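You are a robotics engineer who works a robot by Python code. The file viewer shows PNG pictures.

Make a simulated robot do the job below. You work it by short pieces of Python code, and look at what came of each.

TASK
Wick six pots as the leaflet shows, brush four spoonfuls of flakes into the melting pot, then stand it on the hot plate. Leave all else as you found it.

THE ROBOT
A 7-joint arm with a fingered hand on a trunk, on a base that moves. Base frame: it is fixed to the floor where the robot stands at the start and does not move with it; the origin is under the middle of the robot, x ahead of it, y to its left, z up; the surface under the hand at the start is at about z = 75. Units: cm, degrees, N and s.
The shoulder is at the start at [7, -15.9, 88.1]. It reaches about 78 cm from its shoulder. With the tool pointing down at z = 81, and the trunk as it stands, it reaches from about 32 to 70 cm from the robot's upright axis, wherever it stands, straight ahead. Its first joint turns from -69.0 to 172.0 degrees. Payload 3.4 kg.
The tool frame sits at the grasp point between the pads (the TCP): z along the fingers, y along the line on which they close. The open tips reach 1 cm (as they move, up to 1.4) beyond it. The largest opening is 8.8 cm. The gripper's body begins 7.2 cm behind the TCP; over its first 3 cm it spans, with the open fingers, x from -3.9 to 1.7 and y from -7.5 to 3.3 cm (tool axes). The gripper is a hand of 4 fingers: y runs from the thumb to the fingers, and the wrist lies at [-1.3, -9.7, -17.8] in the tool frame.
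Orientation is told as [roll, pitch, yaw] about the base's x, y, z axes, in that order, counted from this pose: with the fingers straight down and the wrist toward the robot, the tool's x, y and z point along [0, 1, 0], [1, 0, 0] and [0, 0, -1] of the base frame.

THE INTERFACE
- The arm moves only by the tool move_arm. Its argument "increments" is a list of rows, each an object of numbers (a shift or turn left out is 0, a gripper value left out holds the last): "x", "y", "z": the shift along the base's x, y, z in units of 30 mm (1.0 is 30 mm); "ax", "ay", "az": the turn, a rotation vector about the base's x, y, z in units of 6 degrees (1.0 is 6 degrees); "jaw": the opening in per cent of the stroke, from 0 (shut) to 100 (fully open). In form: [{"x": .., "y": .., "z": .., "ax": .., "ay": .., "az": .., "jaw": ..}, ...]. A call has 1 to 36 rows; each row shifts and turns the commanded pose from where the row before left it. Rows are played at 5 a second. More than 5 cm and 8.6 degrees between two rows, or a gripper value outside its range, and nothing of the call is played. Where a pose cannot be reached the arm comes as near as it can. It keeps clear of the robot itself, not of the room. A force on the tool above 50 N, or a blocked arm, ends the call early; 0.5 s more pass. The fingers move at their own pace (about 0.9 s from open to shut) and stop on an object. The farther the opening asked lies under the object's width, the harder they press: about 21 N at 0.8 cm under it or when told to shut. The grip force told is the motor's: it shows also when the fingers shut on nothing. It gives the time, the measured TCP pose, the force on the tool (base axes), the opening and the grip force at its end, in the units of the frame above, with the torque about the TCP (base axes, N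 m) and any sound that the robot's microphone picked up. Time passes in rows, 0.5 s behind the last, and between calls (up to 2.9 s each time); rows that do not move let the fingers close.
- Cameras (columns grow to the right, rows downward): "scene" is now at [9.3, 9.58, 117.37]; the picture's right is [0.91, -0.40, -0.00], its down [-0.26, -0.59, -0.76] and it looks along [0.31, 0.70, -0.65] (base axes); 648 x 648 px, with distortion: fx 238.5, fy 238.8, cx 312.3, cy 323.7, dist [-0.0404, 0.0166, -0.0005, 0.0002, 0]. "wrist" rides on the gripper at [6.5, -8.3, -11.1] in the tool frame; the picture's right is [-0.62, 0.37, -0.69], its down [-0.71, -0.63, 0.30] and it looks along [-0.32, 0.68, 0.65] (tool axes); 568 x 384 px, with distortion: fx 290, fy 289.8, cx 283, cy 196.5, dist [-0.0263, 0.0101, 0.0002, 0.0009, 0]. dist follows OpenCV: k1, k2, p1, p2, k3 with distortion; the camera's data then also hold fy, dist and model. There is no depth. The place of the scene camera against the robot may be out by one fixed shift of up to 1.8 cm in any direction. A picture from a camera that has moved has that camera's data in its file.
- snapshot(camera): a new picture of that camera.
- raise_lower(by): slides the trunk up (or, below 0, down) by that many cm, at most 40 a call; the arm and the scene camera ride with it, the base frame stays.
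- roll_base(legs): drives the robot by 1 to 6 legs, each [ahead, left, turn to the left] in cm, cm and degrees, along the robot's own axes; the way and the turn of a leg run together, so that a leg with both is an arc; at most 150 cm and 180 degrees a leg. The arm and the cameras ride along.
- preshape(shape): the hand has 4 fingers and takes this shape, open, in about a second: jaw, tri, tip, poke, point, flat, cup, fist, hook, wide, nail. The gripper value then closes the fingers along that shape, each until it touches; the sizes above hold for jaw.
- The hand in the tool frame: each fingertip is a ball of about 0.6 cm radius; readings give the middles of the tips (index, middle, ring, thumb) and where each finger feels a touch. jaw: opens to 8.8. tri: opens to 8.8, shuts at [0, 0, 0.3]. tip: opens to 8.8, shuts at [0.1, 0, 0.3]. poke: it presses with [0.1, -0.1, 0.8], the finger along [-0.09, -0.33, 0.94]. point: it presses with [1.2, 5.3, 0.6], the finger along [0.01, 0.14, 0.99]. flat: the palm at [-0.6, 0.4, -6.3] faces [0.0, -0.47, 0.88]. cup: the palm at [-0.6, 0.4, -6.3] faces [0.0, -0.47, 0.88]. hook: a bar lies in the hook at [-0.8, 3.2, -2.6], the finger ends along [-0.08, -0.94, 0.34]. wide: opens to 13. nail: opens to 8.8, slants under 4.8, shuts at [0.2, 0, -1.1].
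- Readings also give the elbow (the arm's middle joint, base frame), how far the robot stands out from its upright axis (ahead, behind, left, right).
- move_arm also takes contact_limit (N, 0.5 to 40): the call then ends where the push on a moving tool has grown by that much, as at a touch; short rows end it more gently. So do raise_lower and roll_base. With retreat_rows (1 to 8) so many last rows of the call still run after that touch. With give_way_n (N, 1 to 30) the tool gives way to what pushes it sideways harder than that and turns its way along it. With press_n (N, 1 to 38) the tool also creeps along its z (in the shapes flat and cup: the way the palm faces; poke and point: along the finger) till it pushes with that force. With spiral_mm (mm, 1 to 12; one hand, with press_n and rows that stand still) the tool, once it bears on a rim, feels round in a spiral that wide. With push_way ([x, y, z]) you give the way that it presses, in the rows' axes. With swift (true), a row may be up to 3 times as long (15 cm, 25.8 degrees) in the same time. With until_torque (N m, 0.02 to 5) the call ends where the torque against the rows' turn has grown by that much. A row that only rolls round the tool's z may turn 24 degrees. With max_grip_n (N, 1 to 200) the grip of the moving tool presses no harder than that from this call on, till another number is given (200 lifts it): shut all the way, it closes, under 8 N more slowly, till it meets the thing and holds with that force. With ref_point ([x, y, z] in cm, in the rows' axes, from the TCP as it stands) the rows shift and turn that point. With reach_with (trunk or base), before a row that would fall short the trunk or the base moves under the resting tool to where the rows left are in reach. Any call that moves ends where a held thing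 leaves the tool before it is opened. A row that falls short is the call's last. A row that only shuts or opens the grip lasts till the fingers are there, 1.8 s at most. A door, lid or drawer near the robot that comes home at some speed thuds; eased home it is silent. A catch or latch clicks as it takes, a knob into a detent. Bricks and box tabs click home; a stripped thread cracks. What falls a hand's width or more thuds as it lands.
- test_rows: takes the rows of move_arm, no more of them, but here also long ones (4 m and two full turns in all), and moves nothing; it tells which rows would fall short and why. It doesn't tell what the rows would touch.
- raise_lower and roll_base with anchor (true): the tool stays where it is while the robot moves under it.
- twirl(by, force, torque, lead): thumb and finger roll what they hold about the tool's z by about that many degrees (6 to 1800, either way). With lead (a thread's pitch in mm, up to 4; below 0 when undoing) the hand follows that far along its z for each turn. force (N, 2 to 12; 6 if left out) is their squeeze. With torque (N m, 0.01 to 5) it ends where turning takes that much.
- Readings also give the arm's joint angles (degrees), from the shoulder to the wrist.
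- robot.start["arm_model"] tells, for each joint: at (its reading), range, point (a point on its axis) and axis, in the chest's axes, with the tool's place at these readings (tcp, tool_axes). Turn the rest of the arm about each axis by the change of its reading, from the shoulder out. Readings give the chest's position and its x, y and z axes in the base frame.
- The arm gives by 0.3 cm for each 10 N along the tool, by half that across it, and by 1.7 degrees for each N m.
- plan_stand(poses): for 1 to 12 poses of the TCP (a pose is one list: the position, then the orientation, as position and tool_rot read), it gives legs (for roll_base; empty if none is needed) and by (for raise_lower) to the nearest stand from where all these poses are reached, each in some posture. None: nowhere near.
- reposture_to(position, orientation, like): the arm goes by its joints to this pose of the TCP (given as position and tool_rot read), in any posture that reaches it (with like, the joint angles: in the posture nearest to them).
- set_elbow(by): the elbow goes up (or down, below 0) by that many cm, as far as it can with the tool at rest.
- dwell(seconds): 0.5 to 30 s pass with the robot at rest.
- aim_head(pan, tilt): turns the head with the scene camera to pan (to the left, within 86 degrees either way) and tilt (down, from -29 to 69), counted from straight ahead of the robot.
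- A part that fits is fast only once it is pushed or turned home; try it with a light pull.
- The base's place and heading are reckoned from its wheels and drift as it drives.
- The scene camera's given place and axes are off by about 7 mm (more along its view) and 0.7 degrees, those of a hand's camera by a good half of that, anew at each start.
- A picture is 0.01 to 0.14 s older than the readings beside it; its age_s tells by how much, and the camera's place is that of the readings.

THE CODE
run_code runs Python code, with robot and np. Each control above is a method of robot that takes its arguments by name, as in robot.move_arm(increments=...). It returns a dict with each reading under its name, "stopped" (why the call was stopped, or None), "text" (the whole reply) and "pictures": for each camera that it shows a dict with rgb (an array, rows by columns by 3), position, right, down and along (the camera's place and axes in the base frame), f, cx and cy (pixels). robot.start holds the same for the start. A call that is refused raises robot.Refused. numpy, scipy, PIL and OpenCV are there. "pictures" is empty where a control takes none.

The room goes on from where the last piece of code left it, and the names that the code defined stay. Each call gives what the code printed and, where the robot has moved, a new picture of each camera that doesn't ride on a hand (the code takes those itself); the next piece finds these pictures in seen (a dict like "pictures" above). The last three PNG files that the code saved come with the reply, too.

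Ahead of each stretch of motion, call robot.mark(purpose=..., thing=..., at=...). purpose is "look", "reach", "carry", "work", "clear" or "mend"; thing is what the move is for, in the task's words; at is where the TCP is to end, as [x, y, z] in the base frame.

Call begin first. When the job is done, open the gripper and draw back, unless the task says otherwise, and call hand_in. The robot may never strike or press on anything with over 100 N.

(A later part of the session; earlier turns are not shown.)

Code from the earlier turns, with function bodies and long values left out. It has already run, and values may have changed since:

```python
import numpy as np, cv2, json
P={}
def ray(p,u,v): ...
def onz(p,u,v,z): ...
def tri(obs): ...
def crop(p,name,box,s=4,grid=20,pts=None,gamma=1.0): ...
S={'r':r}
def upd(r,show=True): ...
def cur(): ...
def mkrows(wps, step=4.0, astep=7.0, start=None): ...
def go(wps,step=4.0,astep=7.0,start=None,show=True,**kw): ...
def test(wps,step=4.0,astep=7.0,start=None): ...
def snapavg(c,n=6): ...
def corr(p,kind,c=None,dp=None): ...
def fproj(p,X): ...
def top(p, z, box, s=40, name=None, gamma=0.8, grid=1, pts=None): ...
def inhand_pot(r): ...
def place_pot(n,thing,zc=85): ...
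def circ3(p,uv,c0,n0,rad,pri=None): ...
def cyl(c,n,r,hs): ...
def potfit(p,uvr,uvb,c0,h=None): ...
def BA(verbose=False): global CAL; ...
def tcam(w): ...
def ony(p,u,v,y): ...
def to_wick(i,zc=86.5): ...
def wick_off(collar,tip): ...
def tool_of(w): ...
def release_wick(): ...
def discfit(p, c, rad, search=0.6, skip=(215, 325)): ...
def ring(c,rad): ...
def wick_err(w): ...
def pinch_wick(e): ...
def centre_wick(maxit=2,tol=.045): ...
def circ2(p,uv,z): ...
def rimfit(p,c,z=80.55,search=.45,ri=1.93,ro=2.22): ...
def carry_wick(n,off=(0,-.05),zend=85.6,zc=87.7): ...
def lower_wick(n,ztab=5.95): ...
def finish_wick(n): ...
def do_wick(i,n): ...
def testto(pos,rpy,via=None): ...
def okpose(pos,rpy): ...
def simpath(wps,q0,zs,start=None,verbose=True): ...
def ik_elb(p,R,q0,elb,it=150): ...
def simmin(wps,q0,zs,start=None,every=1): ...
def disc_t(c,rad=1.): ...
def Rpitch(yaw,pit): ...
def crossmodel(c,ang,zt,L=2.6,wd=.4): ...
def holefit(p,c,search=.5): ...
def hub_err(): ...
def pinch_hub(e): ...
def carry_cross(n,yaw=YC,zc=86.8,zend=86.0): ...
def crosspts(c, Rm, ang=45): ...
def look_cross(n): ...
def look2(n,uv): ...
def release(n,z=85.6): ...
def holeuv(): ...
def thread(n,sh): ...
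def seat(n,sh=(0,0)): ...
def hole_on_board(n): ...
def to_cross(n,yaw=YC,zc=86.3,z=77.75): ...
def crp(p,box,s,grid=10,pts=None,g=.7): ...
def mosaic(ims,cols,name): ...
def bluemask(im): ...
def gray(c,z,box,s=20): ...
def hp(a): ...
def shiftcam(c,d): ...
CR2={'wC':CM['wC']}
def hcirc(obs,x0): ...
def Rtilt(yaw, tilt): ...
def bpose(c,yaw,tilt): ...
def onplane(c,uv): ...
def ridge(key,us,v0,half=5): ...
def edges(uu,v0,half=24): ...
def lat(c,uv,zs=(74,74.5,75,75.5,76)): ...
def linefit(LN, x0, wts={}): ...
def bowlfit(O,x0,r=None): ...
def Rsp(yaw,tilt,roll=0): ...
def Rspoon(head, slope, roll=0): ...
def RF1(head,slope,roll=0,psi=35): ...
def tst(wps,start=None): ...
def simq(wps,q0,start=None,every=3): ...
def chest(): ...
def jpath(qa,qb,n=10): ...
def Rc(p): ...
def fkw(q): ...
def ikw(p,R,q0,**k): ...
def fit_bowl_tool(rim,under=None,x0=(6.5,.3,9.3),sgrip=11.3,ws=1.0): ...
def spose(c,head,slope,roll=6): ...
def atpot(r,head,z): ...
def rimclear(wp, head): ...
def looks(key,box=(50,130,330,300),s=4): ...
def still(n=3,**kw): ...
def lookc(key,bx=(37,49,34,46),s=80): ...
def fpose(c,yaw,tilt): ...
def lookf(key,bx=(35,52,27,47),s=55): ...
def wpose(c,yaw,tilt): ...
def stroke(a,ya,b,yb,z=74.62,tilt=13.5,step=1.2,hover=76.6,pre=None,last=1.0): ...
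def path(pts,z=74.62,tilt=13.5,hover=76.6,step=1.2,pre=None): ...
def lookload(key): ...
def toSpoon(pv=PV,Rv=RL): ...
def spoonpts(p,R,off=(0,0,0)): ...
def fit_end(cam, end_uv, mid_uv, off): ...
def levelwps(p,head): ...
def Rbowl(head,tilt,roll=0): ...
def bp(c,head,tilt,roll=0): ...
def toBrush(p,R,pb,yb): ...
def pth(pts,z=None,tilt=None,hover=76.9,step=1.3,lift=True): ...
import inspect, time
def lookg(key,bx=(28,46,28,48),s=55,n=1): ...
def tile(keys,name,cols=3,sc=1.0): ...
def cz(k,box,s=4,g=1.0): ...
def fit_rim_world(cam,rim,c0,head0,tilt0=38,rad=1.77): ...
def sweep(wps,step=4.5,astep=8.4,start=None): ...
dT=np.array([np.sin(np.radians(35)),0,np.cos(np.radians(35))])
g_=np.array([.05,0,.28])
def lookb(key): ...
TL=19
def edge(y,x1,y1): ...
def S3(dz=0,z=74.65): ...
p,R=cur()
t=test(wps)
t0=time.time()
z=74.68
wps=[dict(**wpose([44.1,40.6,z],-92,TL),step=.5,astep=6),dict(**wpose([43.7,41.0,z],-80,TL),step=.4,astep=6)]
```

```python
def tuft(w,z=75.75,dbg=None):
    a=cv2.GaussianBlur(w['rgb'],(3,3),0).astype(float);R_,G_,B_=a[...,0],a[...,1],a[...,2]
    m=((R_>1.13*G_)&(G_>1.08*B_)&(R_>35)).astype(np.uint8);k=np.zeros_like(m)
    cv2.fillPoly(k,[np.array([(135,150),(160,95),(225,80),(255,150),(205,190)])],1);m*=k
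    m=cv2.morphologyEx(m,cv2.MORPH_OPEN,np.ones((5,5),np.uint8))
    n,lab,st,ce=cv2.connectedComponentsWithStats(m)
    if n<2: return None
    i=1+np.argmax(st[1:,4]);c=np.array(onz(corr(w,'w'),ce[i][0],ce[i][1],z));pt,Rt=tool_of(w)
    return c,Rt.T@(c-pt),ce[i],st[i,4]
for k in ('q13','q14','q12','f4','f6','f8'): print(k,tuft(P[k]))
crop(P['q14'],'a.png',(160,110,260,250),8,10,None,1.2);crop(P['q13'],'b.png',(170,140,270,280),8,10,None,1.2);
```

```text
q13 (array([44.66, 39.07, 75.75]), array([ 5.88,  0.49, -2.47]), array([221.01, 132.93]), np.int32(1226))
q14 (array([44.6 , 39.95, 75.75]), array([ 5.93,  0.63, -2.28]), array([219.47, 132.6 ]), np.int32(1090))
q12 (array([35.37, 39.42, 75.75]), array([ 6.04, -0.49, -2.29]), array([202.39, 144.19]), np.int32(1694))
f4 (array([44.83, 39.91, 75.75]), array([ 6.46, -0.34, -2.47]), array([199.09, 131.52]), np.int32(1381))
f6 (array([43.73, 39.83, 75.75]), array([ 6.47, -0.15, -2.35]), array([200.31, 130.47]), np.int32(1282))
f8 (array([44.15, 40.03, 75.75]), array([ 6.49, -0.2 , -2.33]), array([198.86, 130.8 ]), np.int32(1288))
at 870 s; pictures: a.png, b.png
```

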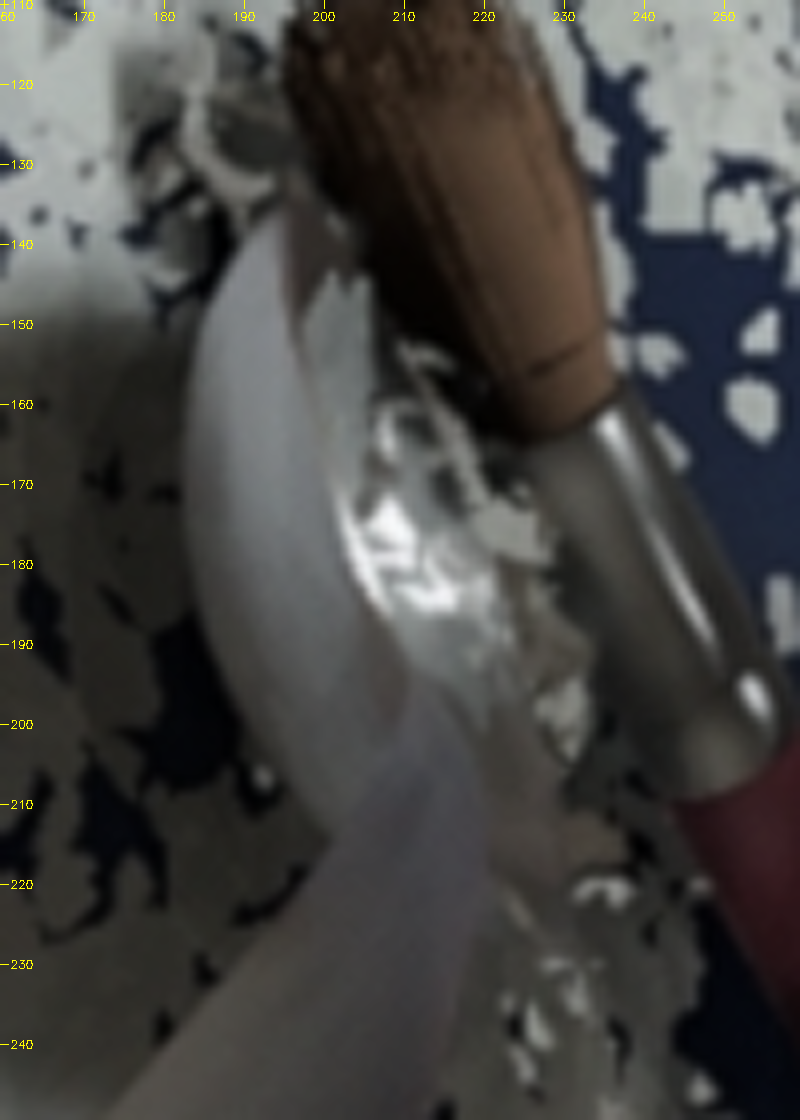

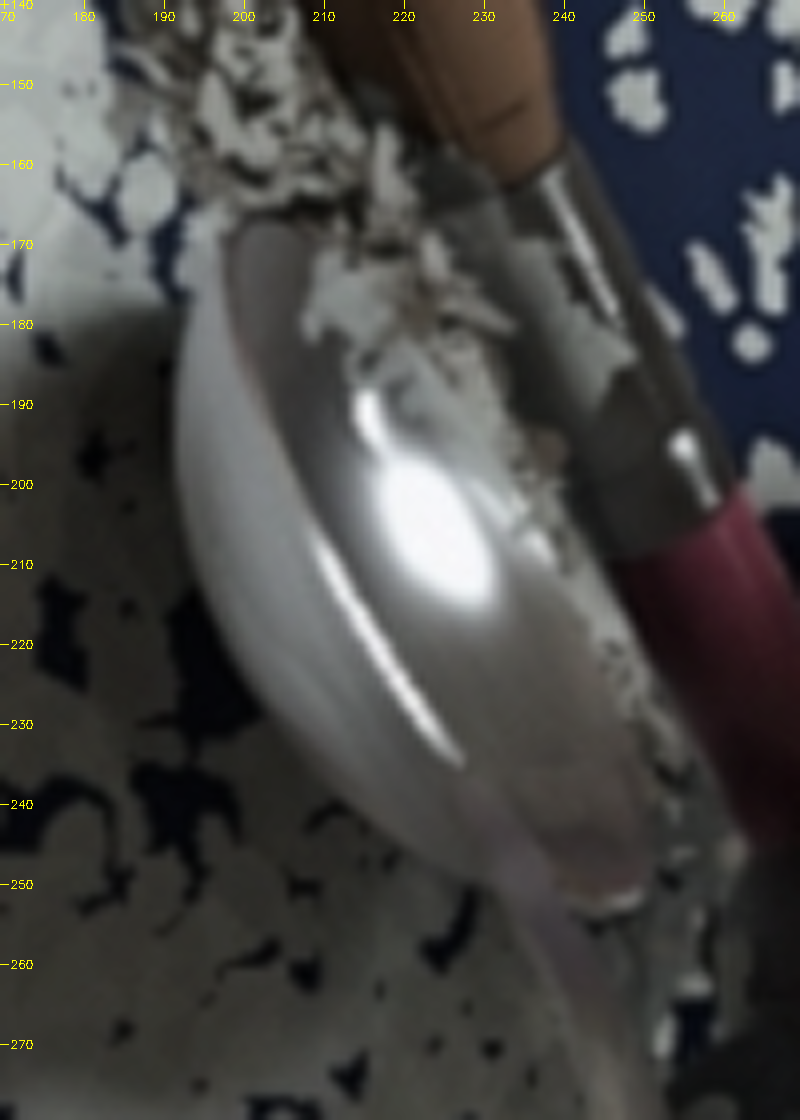

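```python
t0=time.time()
CW=np.array([6.3,.6,-1.07]);ZW=74.45
robot.mark(purpose='work',thing='brush flakes into the spoon',at=[38.8,37.5,75.5])
p,R=cur();c=p+R@CW;print(c)
wps=[dict(**wpose([c[0]+.1,c[1]-.6,76.0],-78,TL-2),step=.9),dict(**wpose([46.5,35,77.0],-64,TL-5),step=2.4),dict(**wpose([47.7,33.3,76.3],-58,TL-4),step=2)]
go(wps,show=False)
w=snapavg('wrist',1);P['q15']=w;print(S['r'].get('touch'));crop(w,'c.png',(0,100,330,384),3.6,20,None,1.1)
wps=[dict(**wpose([47.7,33.3,ZW],-58,TL),step=.9),dict(**wpose([46.6,36.6,ZW],-56,TL),step=1.3),dict(**wpose([45.2,38.9,ZW],-58,TL),step=1.1),dict(**wpose([44.5,39.9,ZW],-68,TL),step=.5)]
t=test(wps)
if 'every row' in t['text']:
    go(wps)
    lookg('q16',(36,50,33,47),70);print(tuft(P['q16']))
print(time.time()-t0)
```

```text
[44.58 40.05 74.56]
[[0.32, 0.32, -0.88], None, None, [0.2, -0.62, -0.68]]
13 every row is in reach
fingertips at the last pose, as now bent (base frame): [[39.2, 37.8, 76.3], [39.2, 38.7, 80.3], [38.1, 38.5, 81.4], [38.6, 39.3, 76.4]]
stopped: None | t=876.5 position=[38.48, 38.14, 75.63] tool_rot=[-19.1, -0.1, -67.8] wrist_force=[0.3, 0.0, 0.0] torque=[-0.02, 0.0, -0.04] gripper_width=0.22 finger_force=3.0
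    touch: [[0.38, 0.31, -0.81], -, -, [-0.02, -0.58, -0.62]]
    joint angles: [96.1, 43.3, 53.3, 80.2, 67.4, 85.1, -76.4]
    elbow: [16.03, 38.1, 107.22]
    joints allow a turn about the tool's z of: [60.0, -80.0]
CW [44.58 39.91 74.28] [[0.38, 0.31, -0.81], None, None, [-0.02, -0.58, -0.62]]
(array([44.58, 39.56, 75.75]), array([ 5.7 ,  0.93, -2.41]), array([228.7 , 132.07]), np.int32(1122))
168.3395276069641
at 877 s; pictures: scene, c.png, a.png, b.png
```

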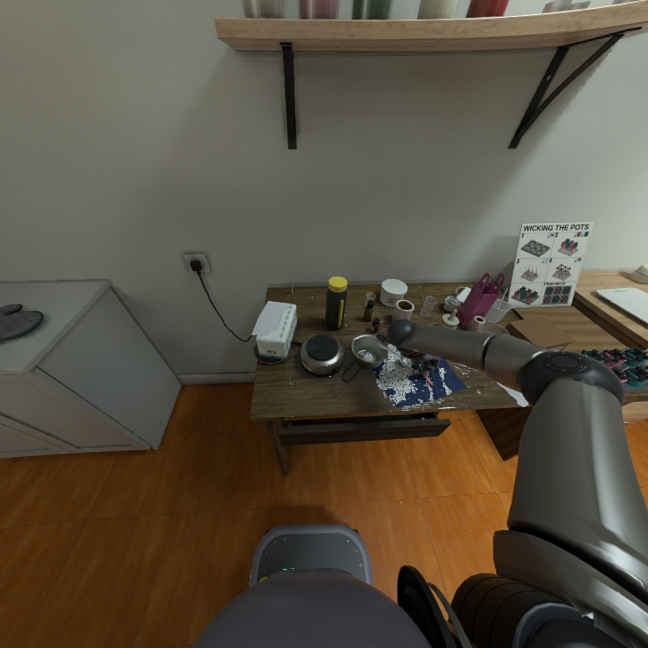

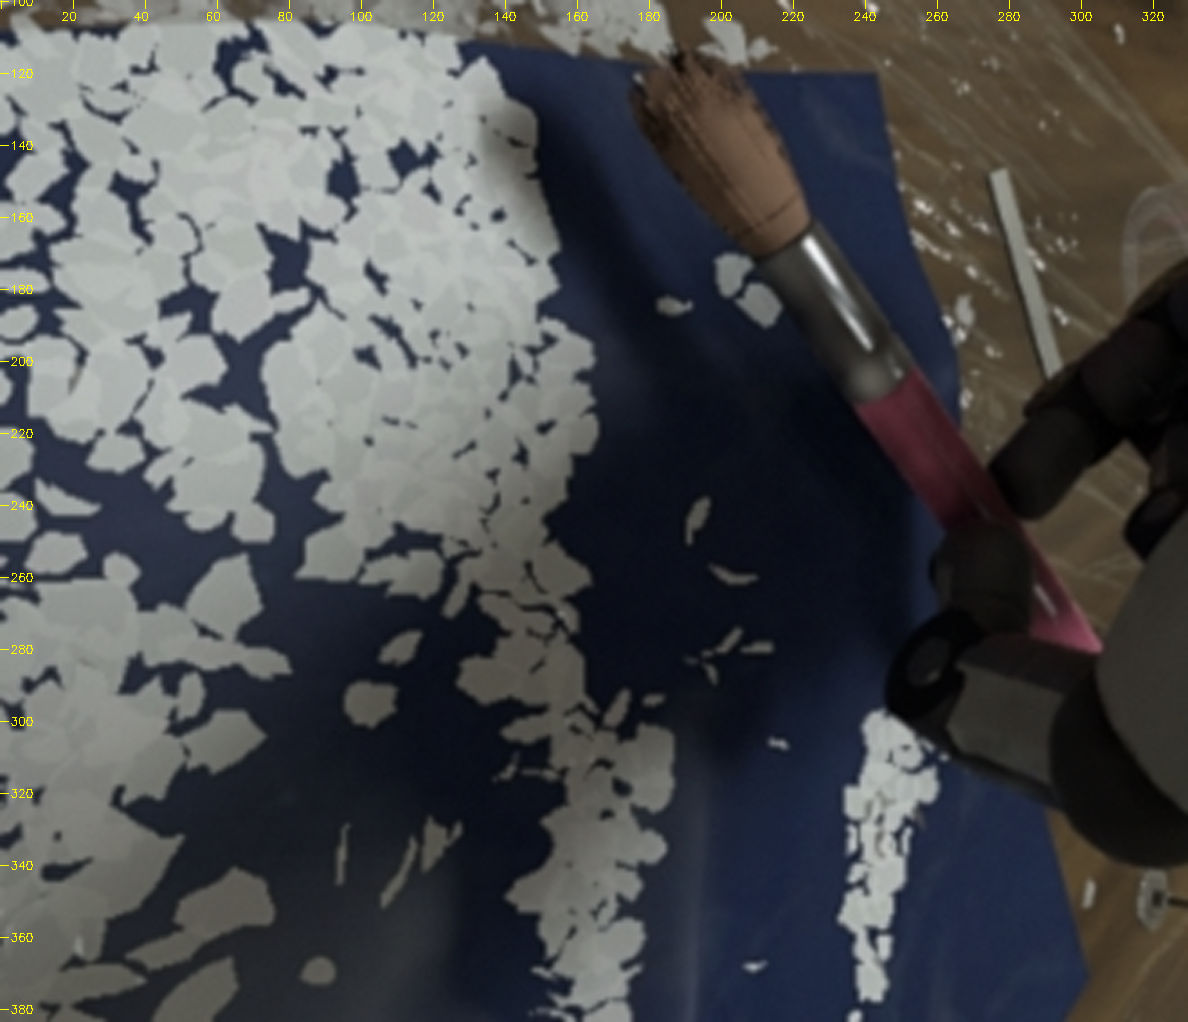

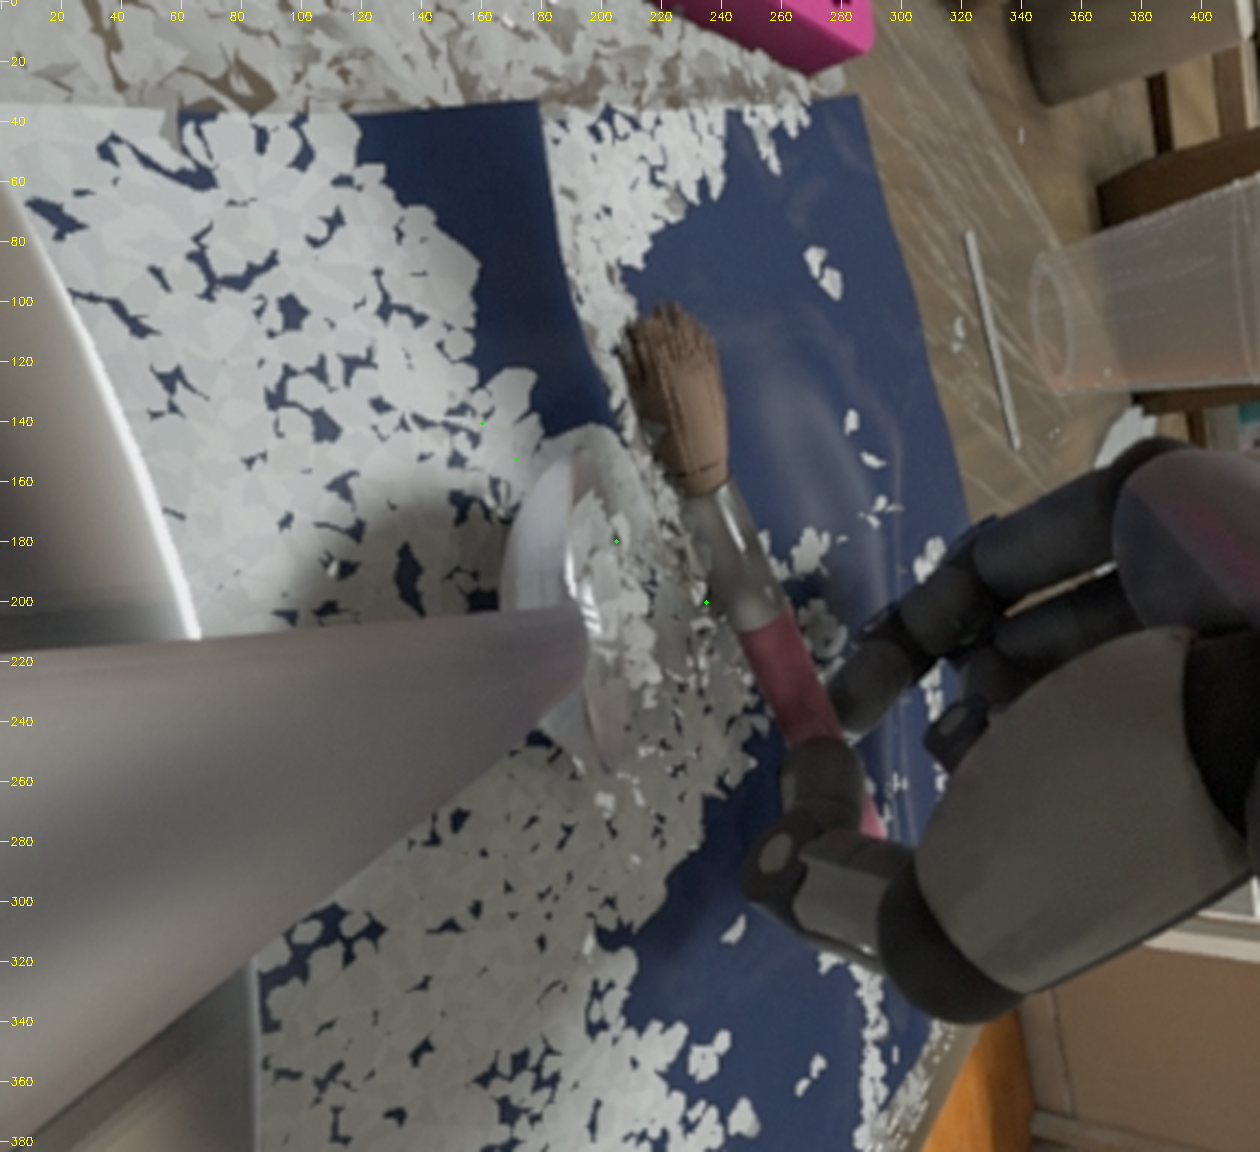

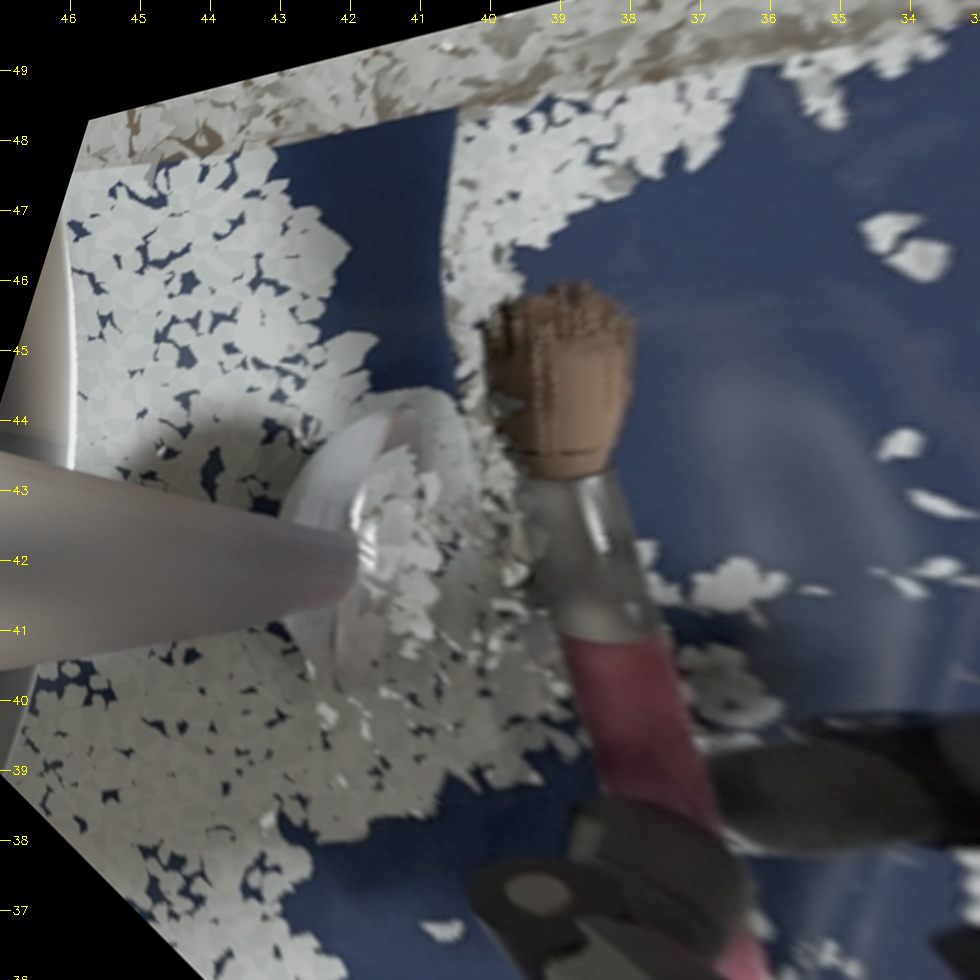

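```python
t0=time.time()
robot.mark(purpose='clear',thing='brush',at=[37.5,37.5,81])
p,R=cur();R1=Rtilt(-68,11)
p1=np.array([p[0]+.1,p[1]+.05,75.1])
go([dict(p=p1,R=R1,n=2),dict(p=p1,R=R1,jaw=18),dict(p=p1+[0,0,1.6],R=R1,step=.8),dict(p=[37.6,37.3,79],R=Rtilt(-72,4),step=1.6),dict(p=[36,38.5,82],R=Rtilt(-80,0),step=2)])
P['q17']=snapavg('wrist',1);CR2['q17']=corr(P['q17'],'w')
crop(P['q17'],'a.png',(0,0,568,384),2.3,50,None,.9)
top(CR2['q17'],75.2,(28,53,27,52),42,'b.png',.9)
print(time.time()-t0)
```

```text
stopped: None | t=879.9 position=[35.99, 38.41, 81.87] tool_rot=[0.1, 0.0, -80.4] wrist_force=[-0.1, -0.2, 0.5] torque=[0.01, -0.02, 0.01] gripper_width=1.62 finger_force=0.1
    joint angles: [107.5, 59.1, 54.8, 102.5, 62.9, 88.9, -54.5]
    elbow: [10.04, 32.97, 110.25]
    joints allow a turn about the tool's z of: [250.0, -90.0]
138.82027411460876
at 880 s; pictures: scene, a.png, b.png
```

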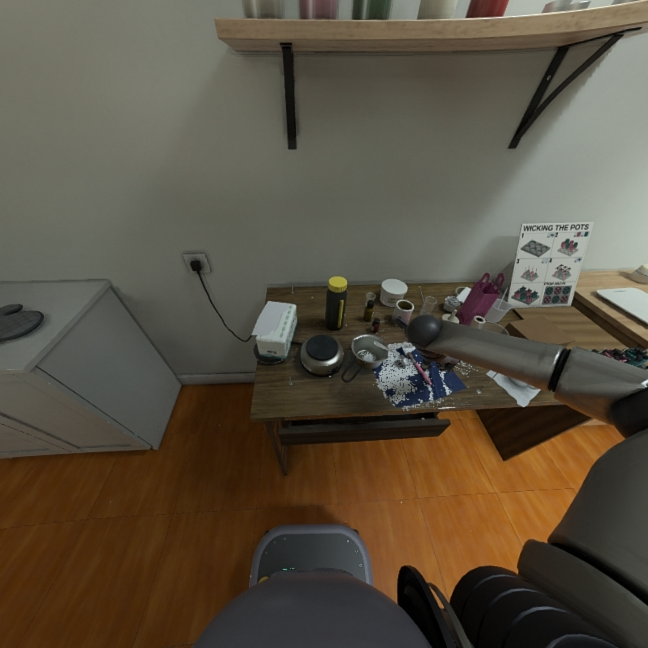

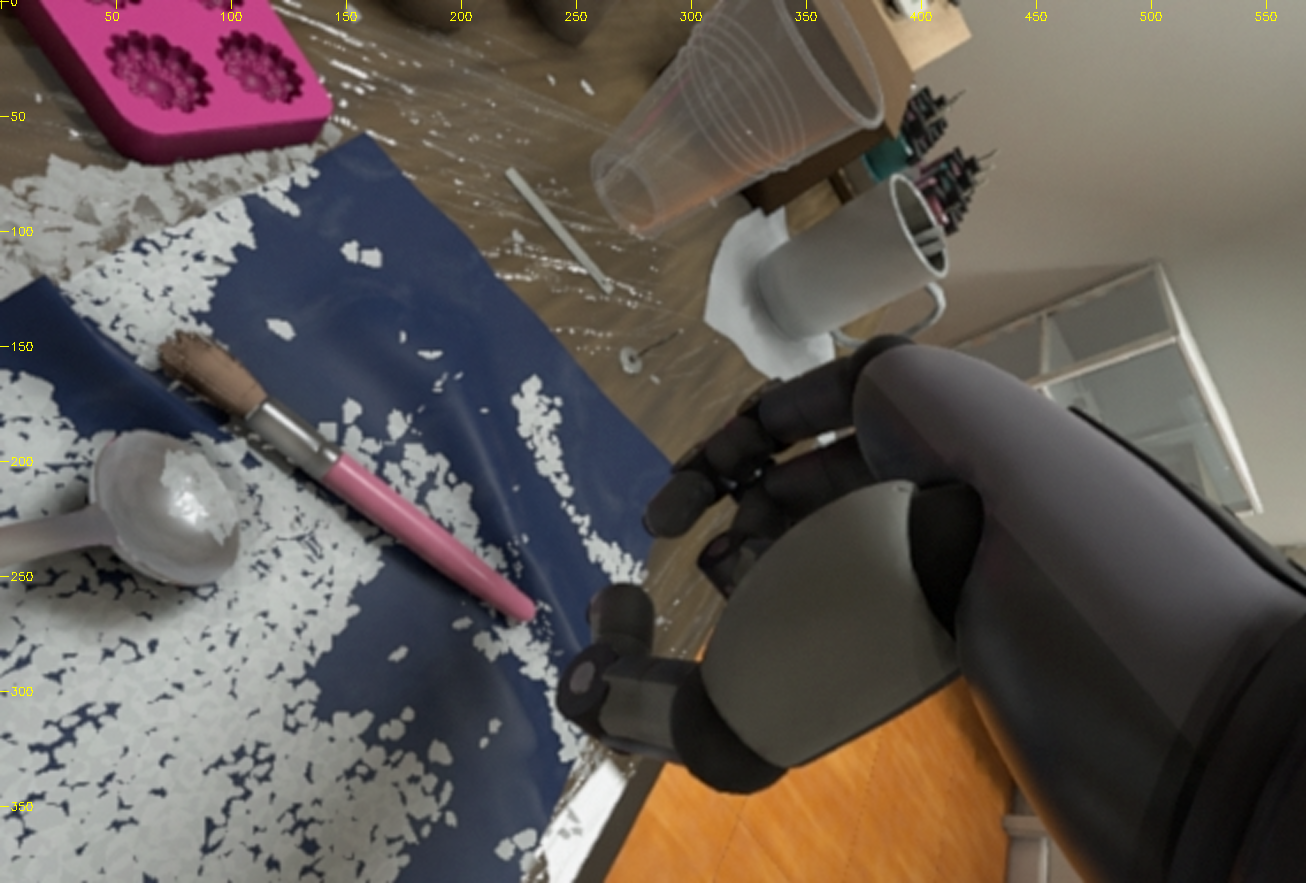

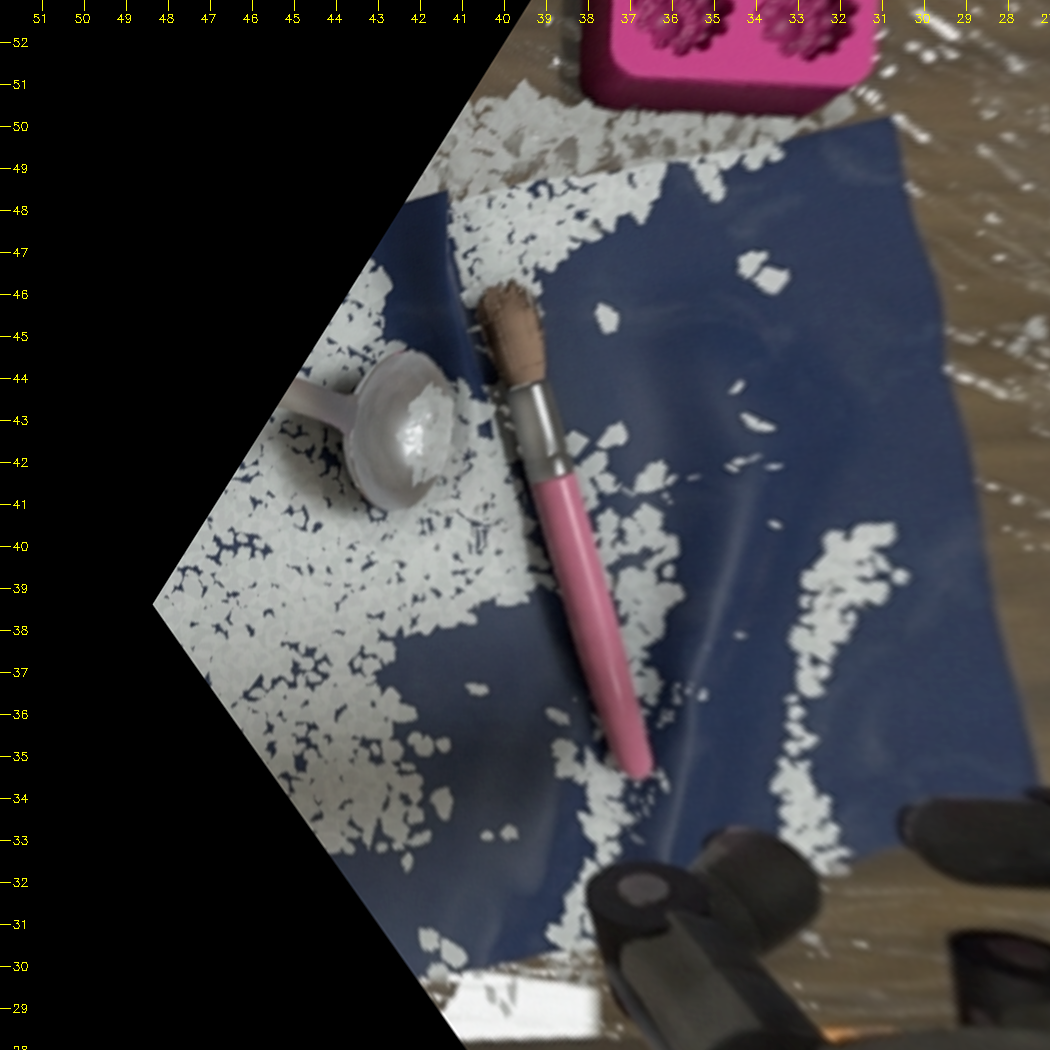

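```python
crop(P['q17'],'a.png',(25,175,120,265),10,10,None,1.2)
P['q17s']=snapavg('scene',2);CR2['q17s']=corr(P['q17s'],'s')
crop(P['q17s'],'b.png',(340,325,460,410),10,10,None,.9);
```

```text
at 883 s; pictures: a.png, b.png
```

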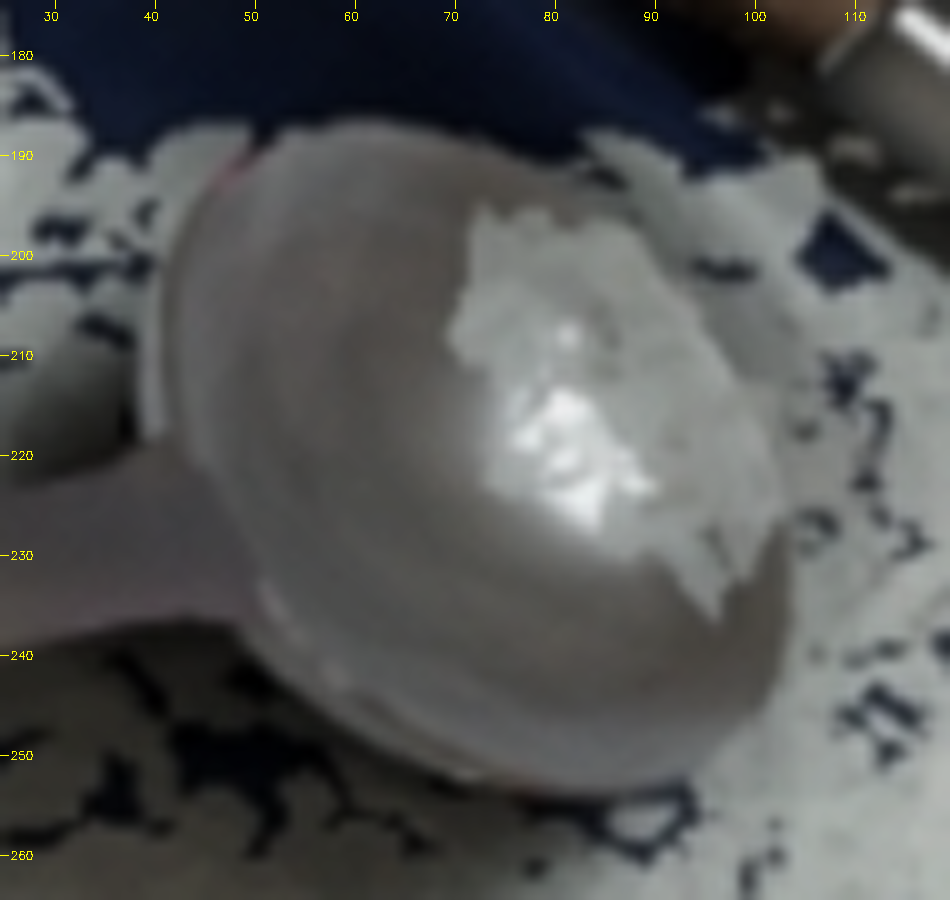

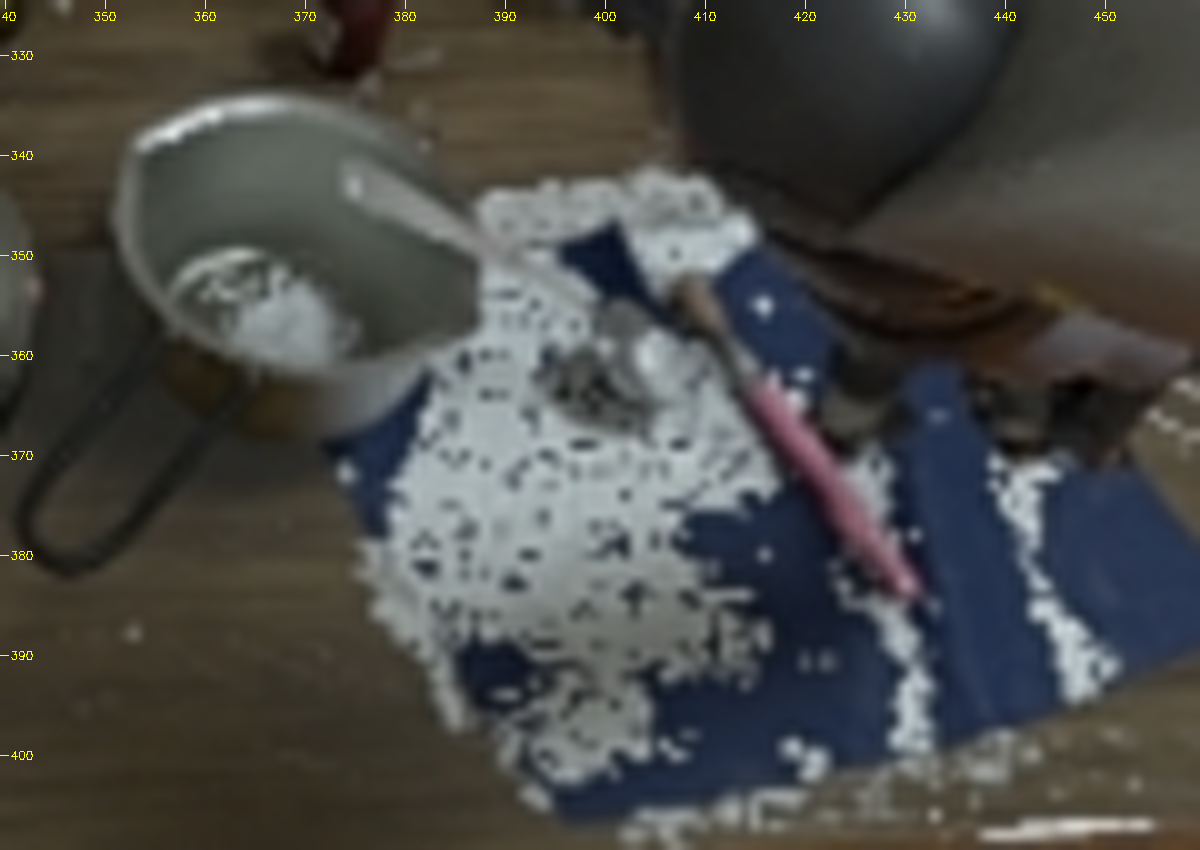

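```python
r_q17=[(62,186.5),(52,188),(45,194),(41,203),(41.3,216),(50,236),(58,244),(71,252),(84,254),(95,251.5),(102,243),(103.7,232),(100,216),(89,198),(76,189.5)]
x_,lip_=fit_rim_world(CR2['q17'],r_q17,(42.8,42.3,76.3),-100)
o,d=ray(CR2['q17s'],374,342)
for z in (82.5,83,83.5,84): 
    e=o+d*(z-o[2])/d[2];print(e,np.linalg.norm(e-x_[:3]))
print('handle dir px',onz(CR2['q17'],0,233,77.9))
# check of scene bias: same for q7-time spoon (handle end known)
pt,Rt=tool_of(P['q7']);o,d=ray(CR2['q7'],286,249);print('q7 E',[o+d*(z-o[2])/d[2] for z in (83.2,83.5)],pt+Rt@(g_-dT))
RA=RF1(-100,34,0);E=np.array([44.3,52.3,83.7]);pA=E-RA@(g_-dT)
wps=toSpoon(np.array([42.5,55.8,89]),RA);wps[0]['p']=[35,43,85]
wps+=[dict(p=pA-3.3*RA[:,2],R=RA,jaw=20,step=2.5)]
SP=dict(cb=np.array([6.5,.2,9.55]),nb=np.array([0,-1,.08]))
more=[dict(p=pA,R=RA),bp([40,44,80],-80,25),bp([35.8,49,77.3],-59,50),bp([40.5,41,77.3],-59,50),bp([40.5,41,77.3],-59,22),bp([41,43,84],-65,3),spose([44.3,52.6,89.2],-82,-6),spose([44.3,52.6,85],-82,20),spose([44.3,52.6,80.8],-82,68)]
t=robot.test_rows(increments=mkrows(wps+more,20,25));print(len(mkrows(wps,20,25)),t['text'])
```

```text
c [42.57 42.78 76.53] head,tilt [-107.5   37. ] lip [42.16 41.43 75.46] rms 0.34
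[45.05 52.28 82.5 ] 11.496000352179173
[44.63 52.46 83.  ] 11.830562272625693
[44.21 52.65 83.5 ] 12.193713068762952
[43.79 52.83 84.  ] 12.5829777178473
handle dir px [43.38 45.46 77.9 ]
q7 E [array([44.24, 52.32, 83.2 ]), array([43.86, 52.31, 83.5 ])] [44.19 52.03 83.44]
10 every row is in reach
fingertips at the last pose, as now bent (base frame): [[42.6, 59.5, 91.3], [41.5, 58.9, 94.6], [42.2, 59.2, 96.0], [42.6, 56.8, 92.4]]
at 887 s; pictures: scene
```

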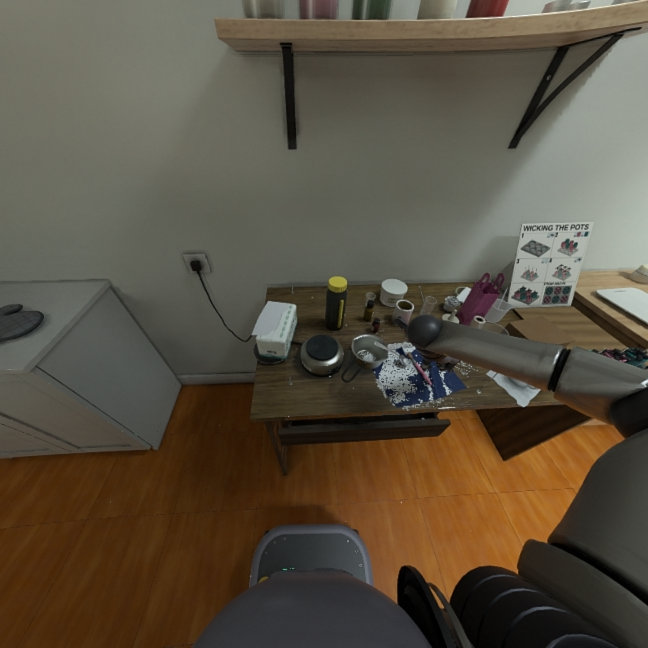

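```python
t0=time.time()
robot.mark(purpose='reach',thing='spoon',at=[44.1,52,83.2])
upd(robot.preshape(shape='tip'),False)
RA=RF1(-101,34,0);E=np.array([44.3,52.7,83.5]);pA=E-RA@(g_-dT)
wps=toSpoon(np.array([42.5,56,89]),RA);wps[0]['p']=[35,43,85.5]
wps+=[dict(p=pA-2.6*RA[:,2],R=RA,jaw=20,step=2.2)]
X=sweep(wps);seg=np.linspace([42.8,43.8,77.4],E,20)
dm=[np.min(np.linalg.norm(x[:,None]-seg[None],axis=2)) for x in X];print(np.round(dm,1));print(np.round(X[:,:,2].min(1),1))
if min(dm[:-2])>2.5 and X[:-3,:,2].min()>81.4:
    go(wps,4.5,8.4)
    w=snapavg('wrist',1);P['r1']=w;CR2['r1']=corr(w,'w');tc=tcam(w)
    pt,Rt=tool_of(w)
    crop(w,'a.png',(60,140,380,340),4,10,fproj(CR2['r1'],spoonpts(pA,RA)[24:]),.8)
print(time.time()-t0)
```

```text
[ 9.4 10.1 10.   9.9  9.8  9.7  9.6  9.7  9.9 10.2  9.8  9.4  9.   8.7  8.1  7.6  7.1  6.6  6.2  5.9  5.7  5.6  4.2  2.9  2.3]
[83.1 84.9 85.3 85.8 86.2 86.6 87.  87.4 87.8 88.3 88.1 88.  87.9 87.8 87.7 87.6 87.4 87.2 87.  86.9 86.9 86.9 85.3 83.7 82.2]
stopped: None | t=893.2 position=[43.03, 54.23, 84.36] tool_rot=[-34.7, 56.0, 79.1] wrist_force=[-0.6, -0.3, 0.5] torque=[0.01, 0.03, 0.02] gripper_width=1.67 finger_force=0.1
    joint angles: [92.9, 38.1, 75.9, 97.1, 60.2, 80.7, 138.4]
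    elbow: [17.6, 40.68, 107.51]
    joints allow a turn about the tool's z of: [70.0, -310.0]
105.68882608413696
at 893 s; pictures: scene, a.png
```

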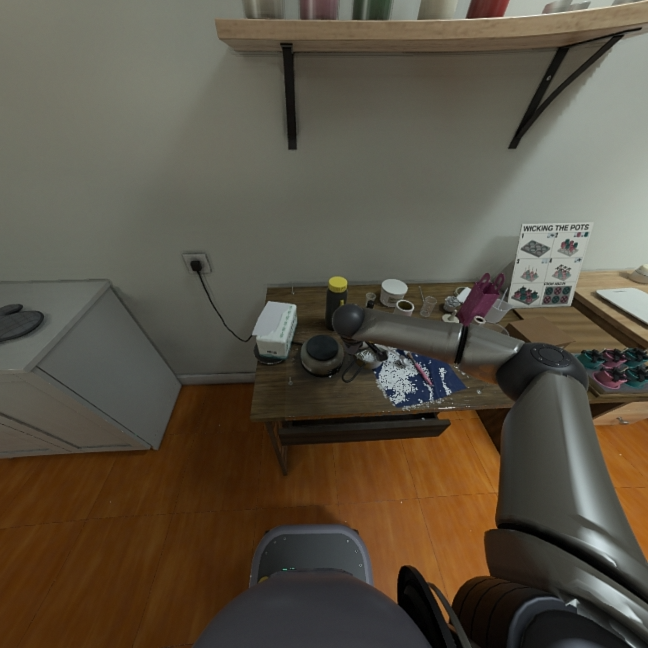

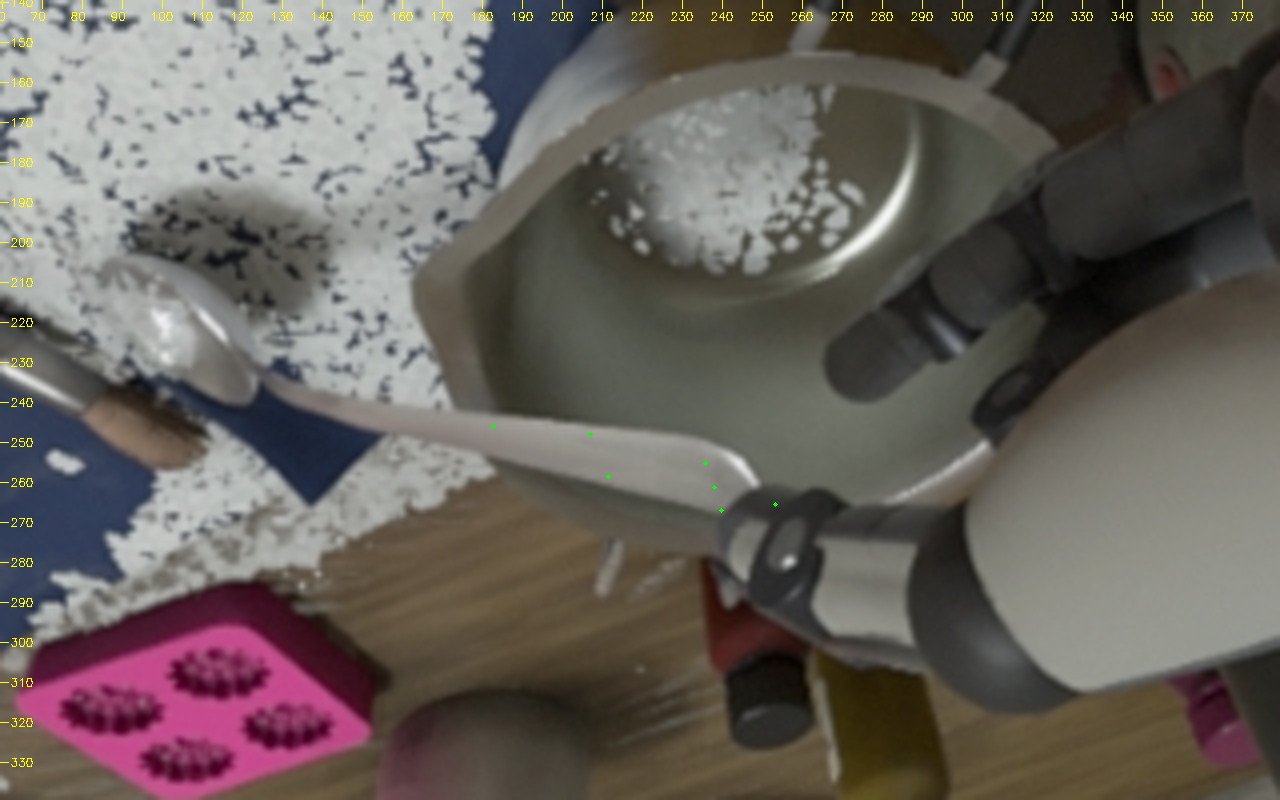

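```python
t0=time.time()
Et,res_=tri([(CR2['r1'],250.5,264),(CR2['q17s'],374,342)]);print(Et,res_)
o,d=ray(CR2['r1'],250.5,264);E1=o+d*((np.array([44.3,52.6,83.5])-o)@d);print(E1)
E=(E1+Et)/2 if np.linalg.norm(E1-Et)<.7 else E1
RA=RF1(-101,35,0);pA=E-RA@(g_-1.1*dT);print(pA)
go([dict(p=pA-1.3*RA[:,2],R=RA,step=.9),dict(p=pA,R=RA,step=.5)],show=False)
w=snapavg('wrist',1);P['r2']=w;CR2['r2']=corr(w,'w');print(S['r']['position'],S['r'].get('touch'))
crop(w,'a.png',(60,140,380,340),4,10,fproj(tc,spoonpts([0,0,0],np.eye(3))[24:]),.8)
print(time.time()-t0)
```

```text
[44.54 52.49 83.11] [array([ 0.2, -0.1]), array([ 0., -0.])]
[44.21 52.58 83.39]
[44.12 51.88 82.77]
[44.0, 51.88, 82.75] None
61.95091247558594
at 898 s; pictures: scene, a.png
```

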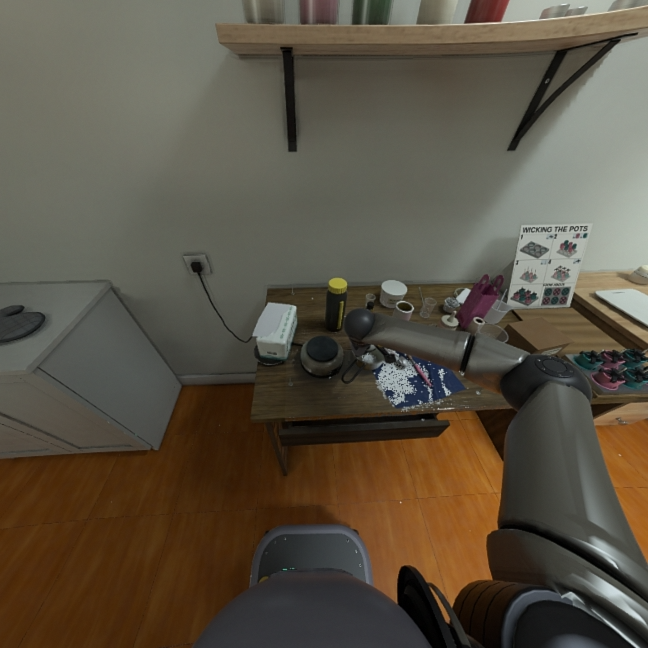

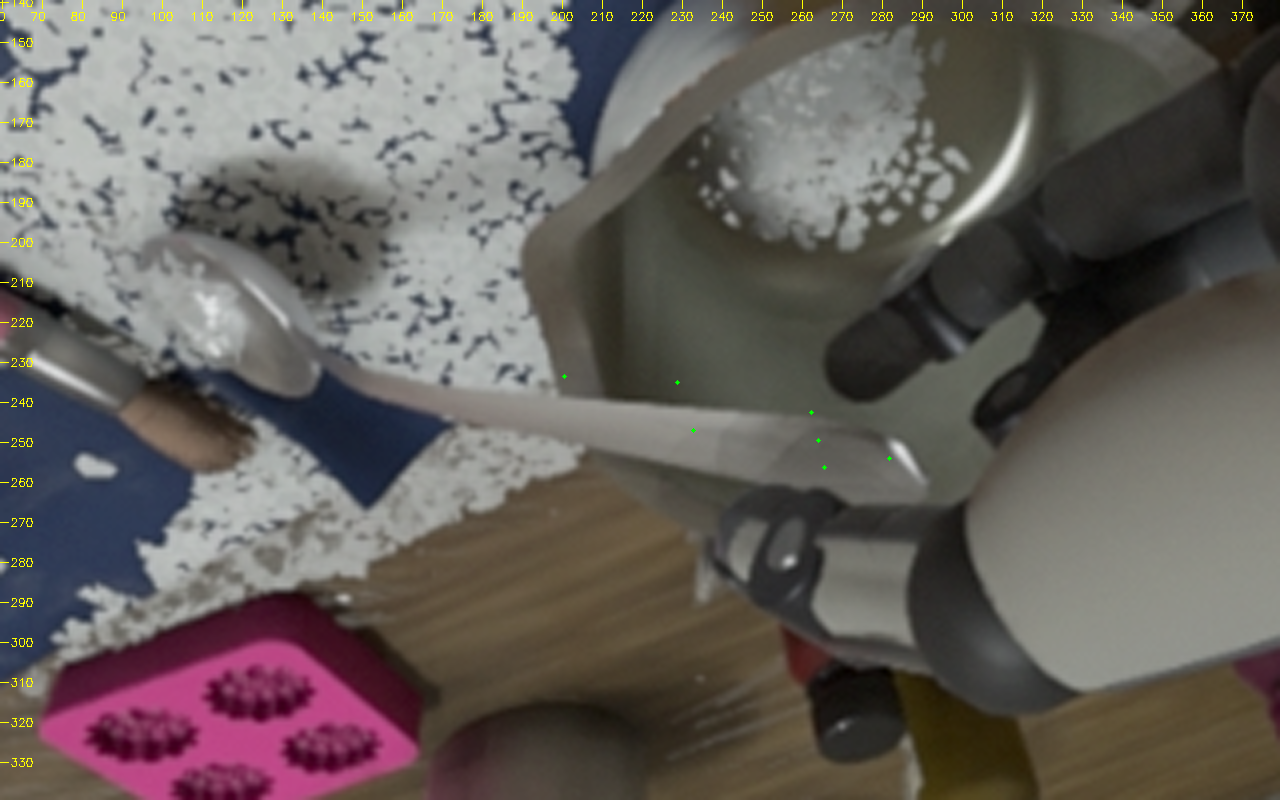

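```python
t0=time.time()
E2,res_=tri([(CR2['r1'],250.5,264),(CR2['r2'],291,263.5),(CR2['q17s'],374,342)]);print(E2,res_,tri([(CR2['r1'],250.5,264),(CR2['r2'],291,263.5)]))
p,R=cur();M=Rspoon(-101,35,0)
p1=p+.2*M[:,2]+.15*M[:,1]-.1*M[:,0]
r=go([dict(p=p1,R=R,jaw=20),dict(p=p1,R=R,jaw=15),dict(p=p1,R=R,jaw=10),dict(p=p1,R=R,jaw=5),dict(p=p1,R=R,jaw=0)],max_grip_n=14)
w=snapavg('wrist',1);P['r3']=w;CR2['r3']=corr(w,'w')
crop(w,'a.png',(60,140,380,340),4,10,fproj(tc,spoonpts([0,0,0],np.eye(3))[24:]),.8)
crop(w,'b.png',(75,175,165,255),11,10,None,1.3)
print(time.time()-t0)
```

```text
[44.3  52.58 83.39] [array([0.7, 0.7]), array([-0.3, -0.9]), array([0.1, 0. ])] (array([44.02, 52.62, 83.6 ]), [array([-0. ,  0.8]), array([-0. , -0.9])])
stopped: None | t=903.4 position=[44.09, 51.78, 82.92] tool_rot=[-35.1, 54.8, 78.9] wrist_force=[-0.2, -0.2, 0.1] torque=[0.01, -0.02, -0.01] gripper_width=0.39 finger_force=14.6
    mean force: [-0.06, -0.14, 0.18]
    touch: [[0.23, 0.04, 0.16], -, -, [0.03, -0.1, 0.19]]
    joint angles: [88.8, 41.1, 78.1, 94.5, 57.4, 77.1, 134.8]
    elbow: [16.59, 39.4, 106.26]
    joints allow a turn about the tool's z of: [70.0, -330.0]
97.26091027259827
at 904 s; pictures: scene, a.png, b.png
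```

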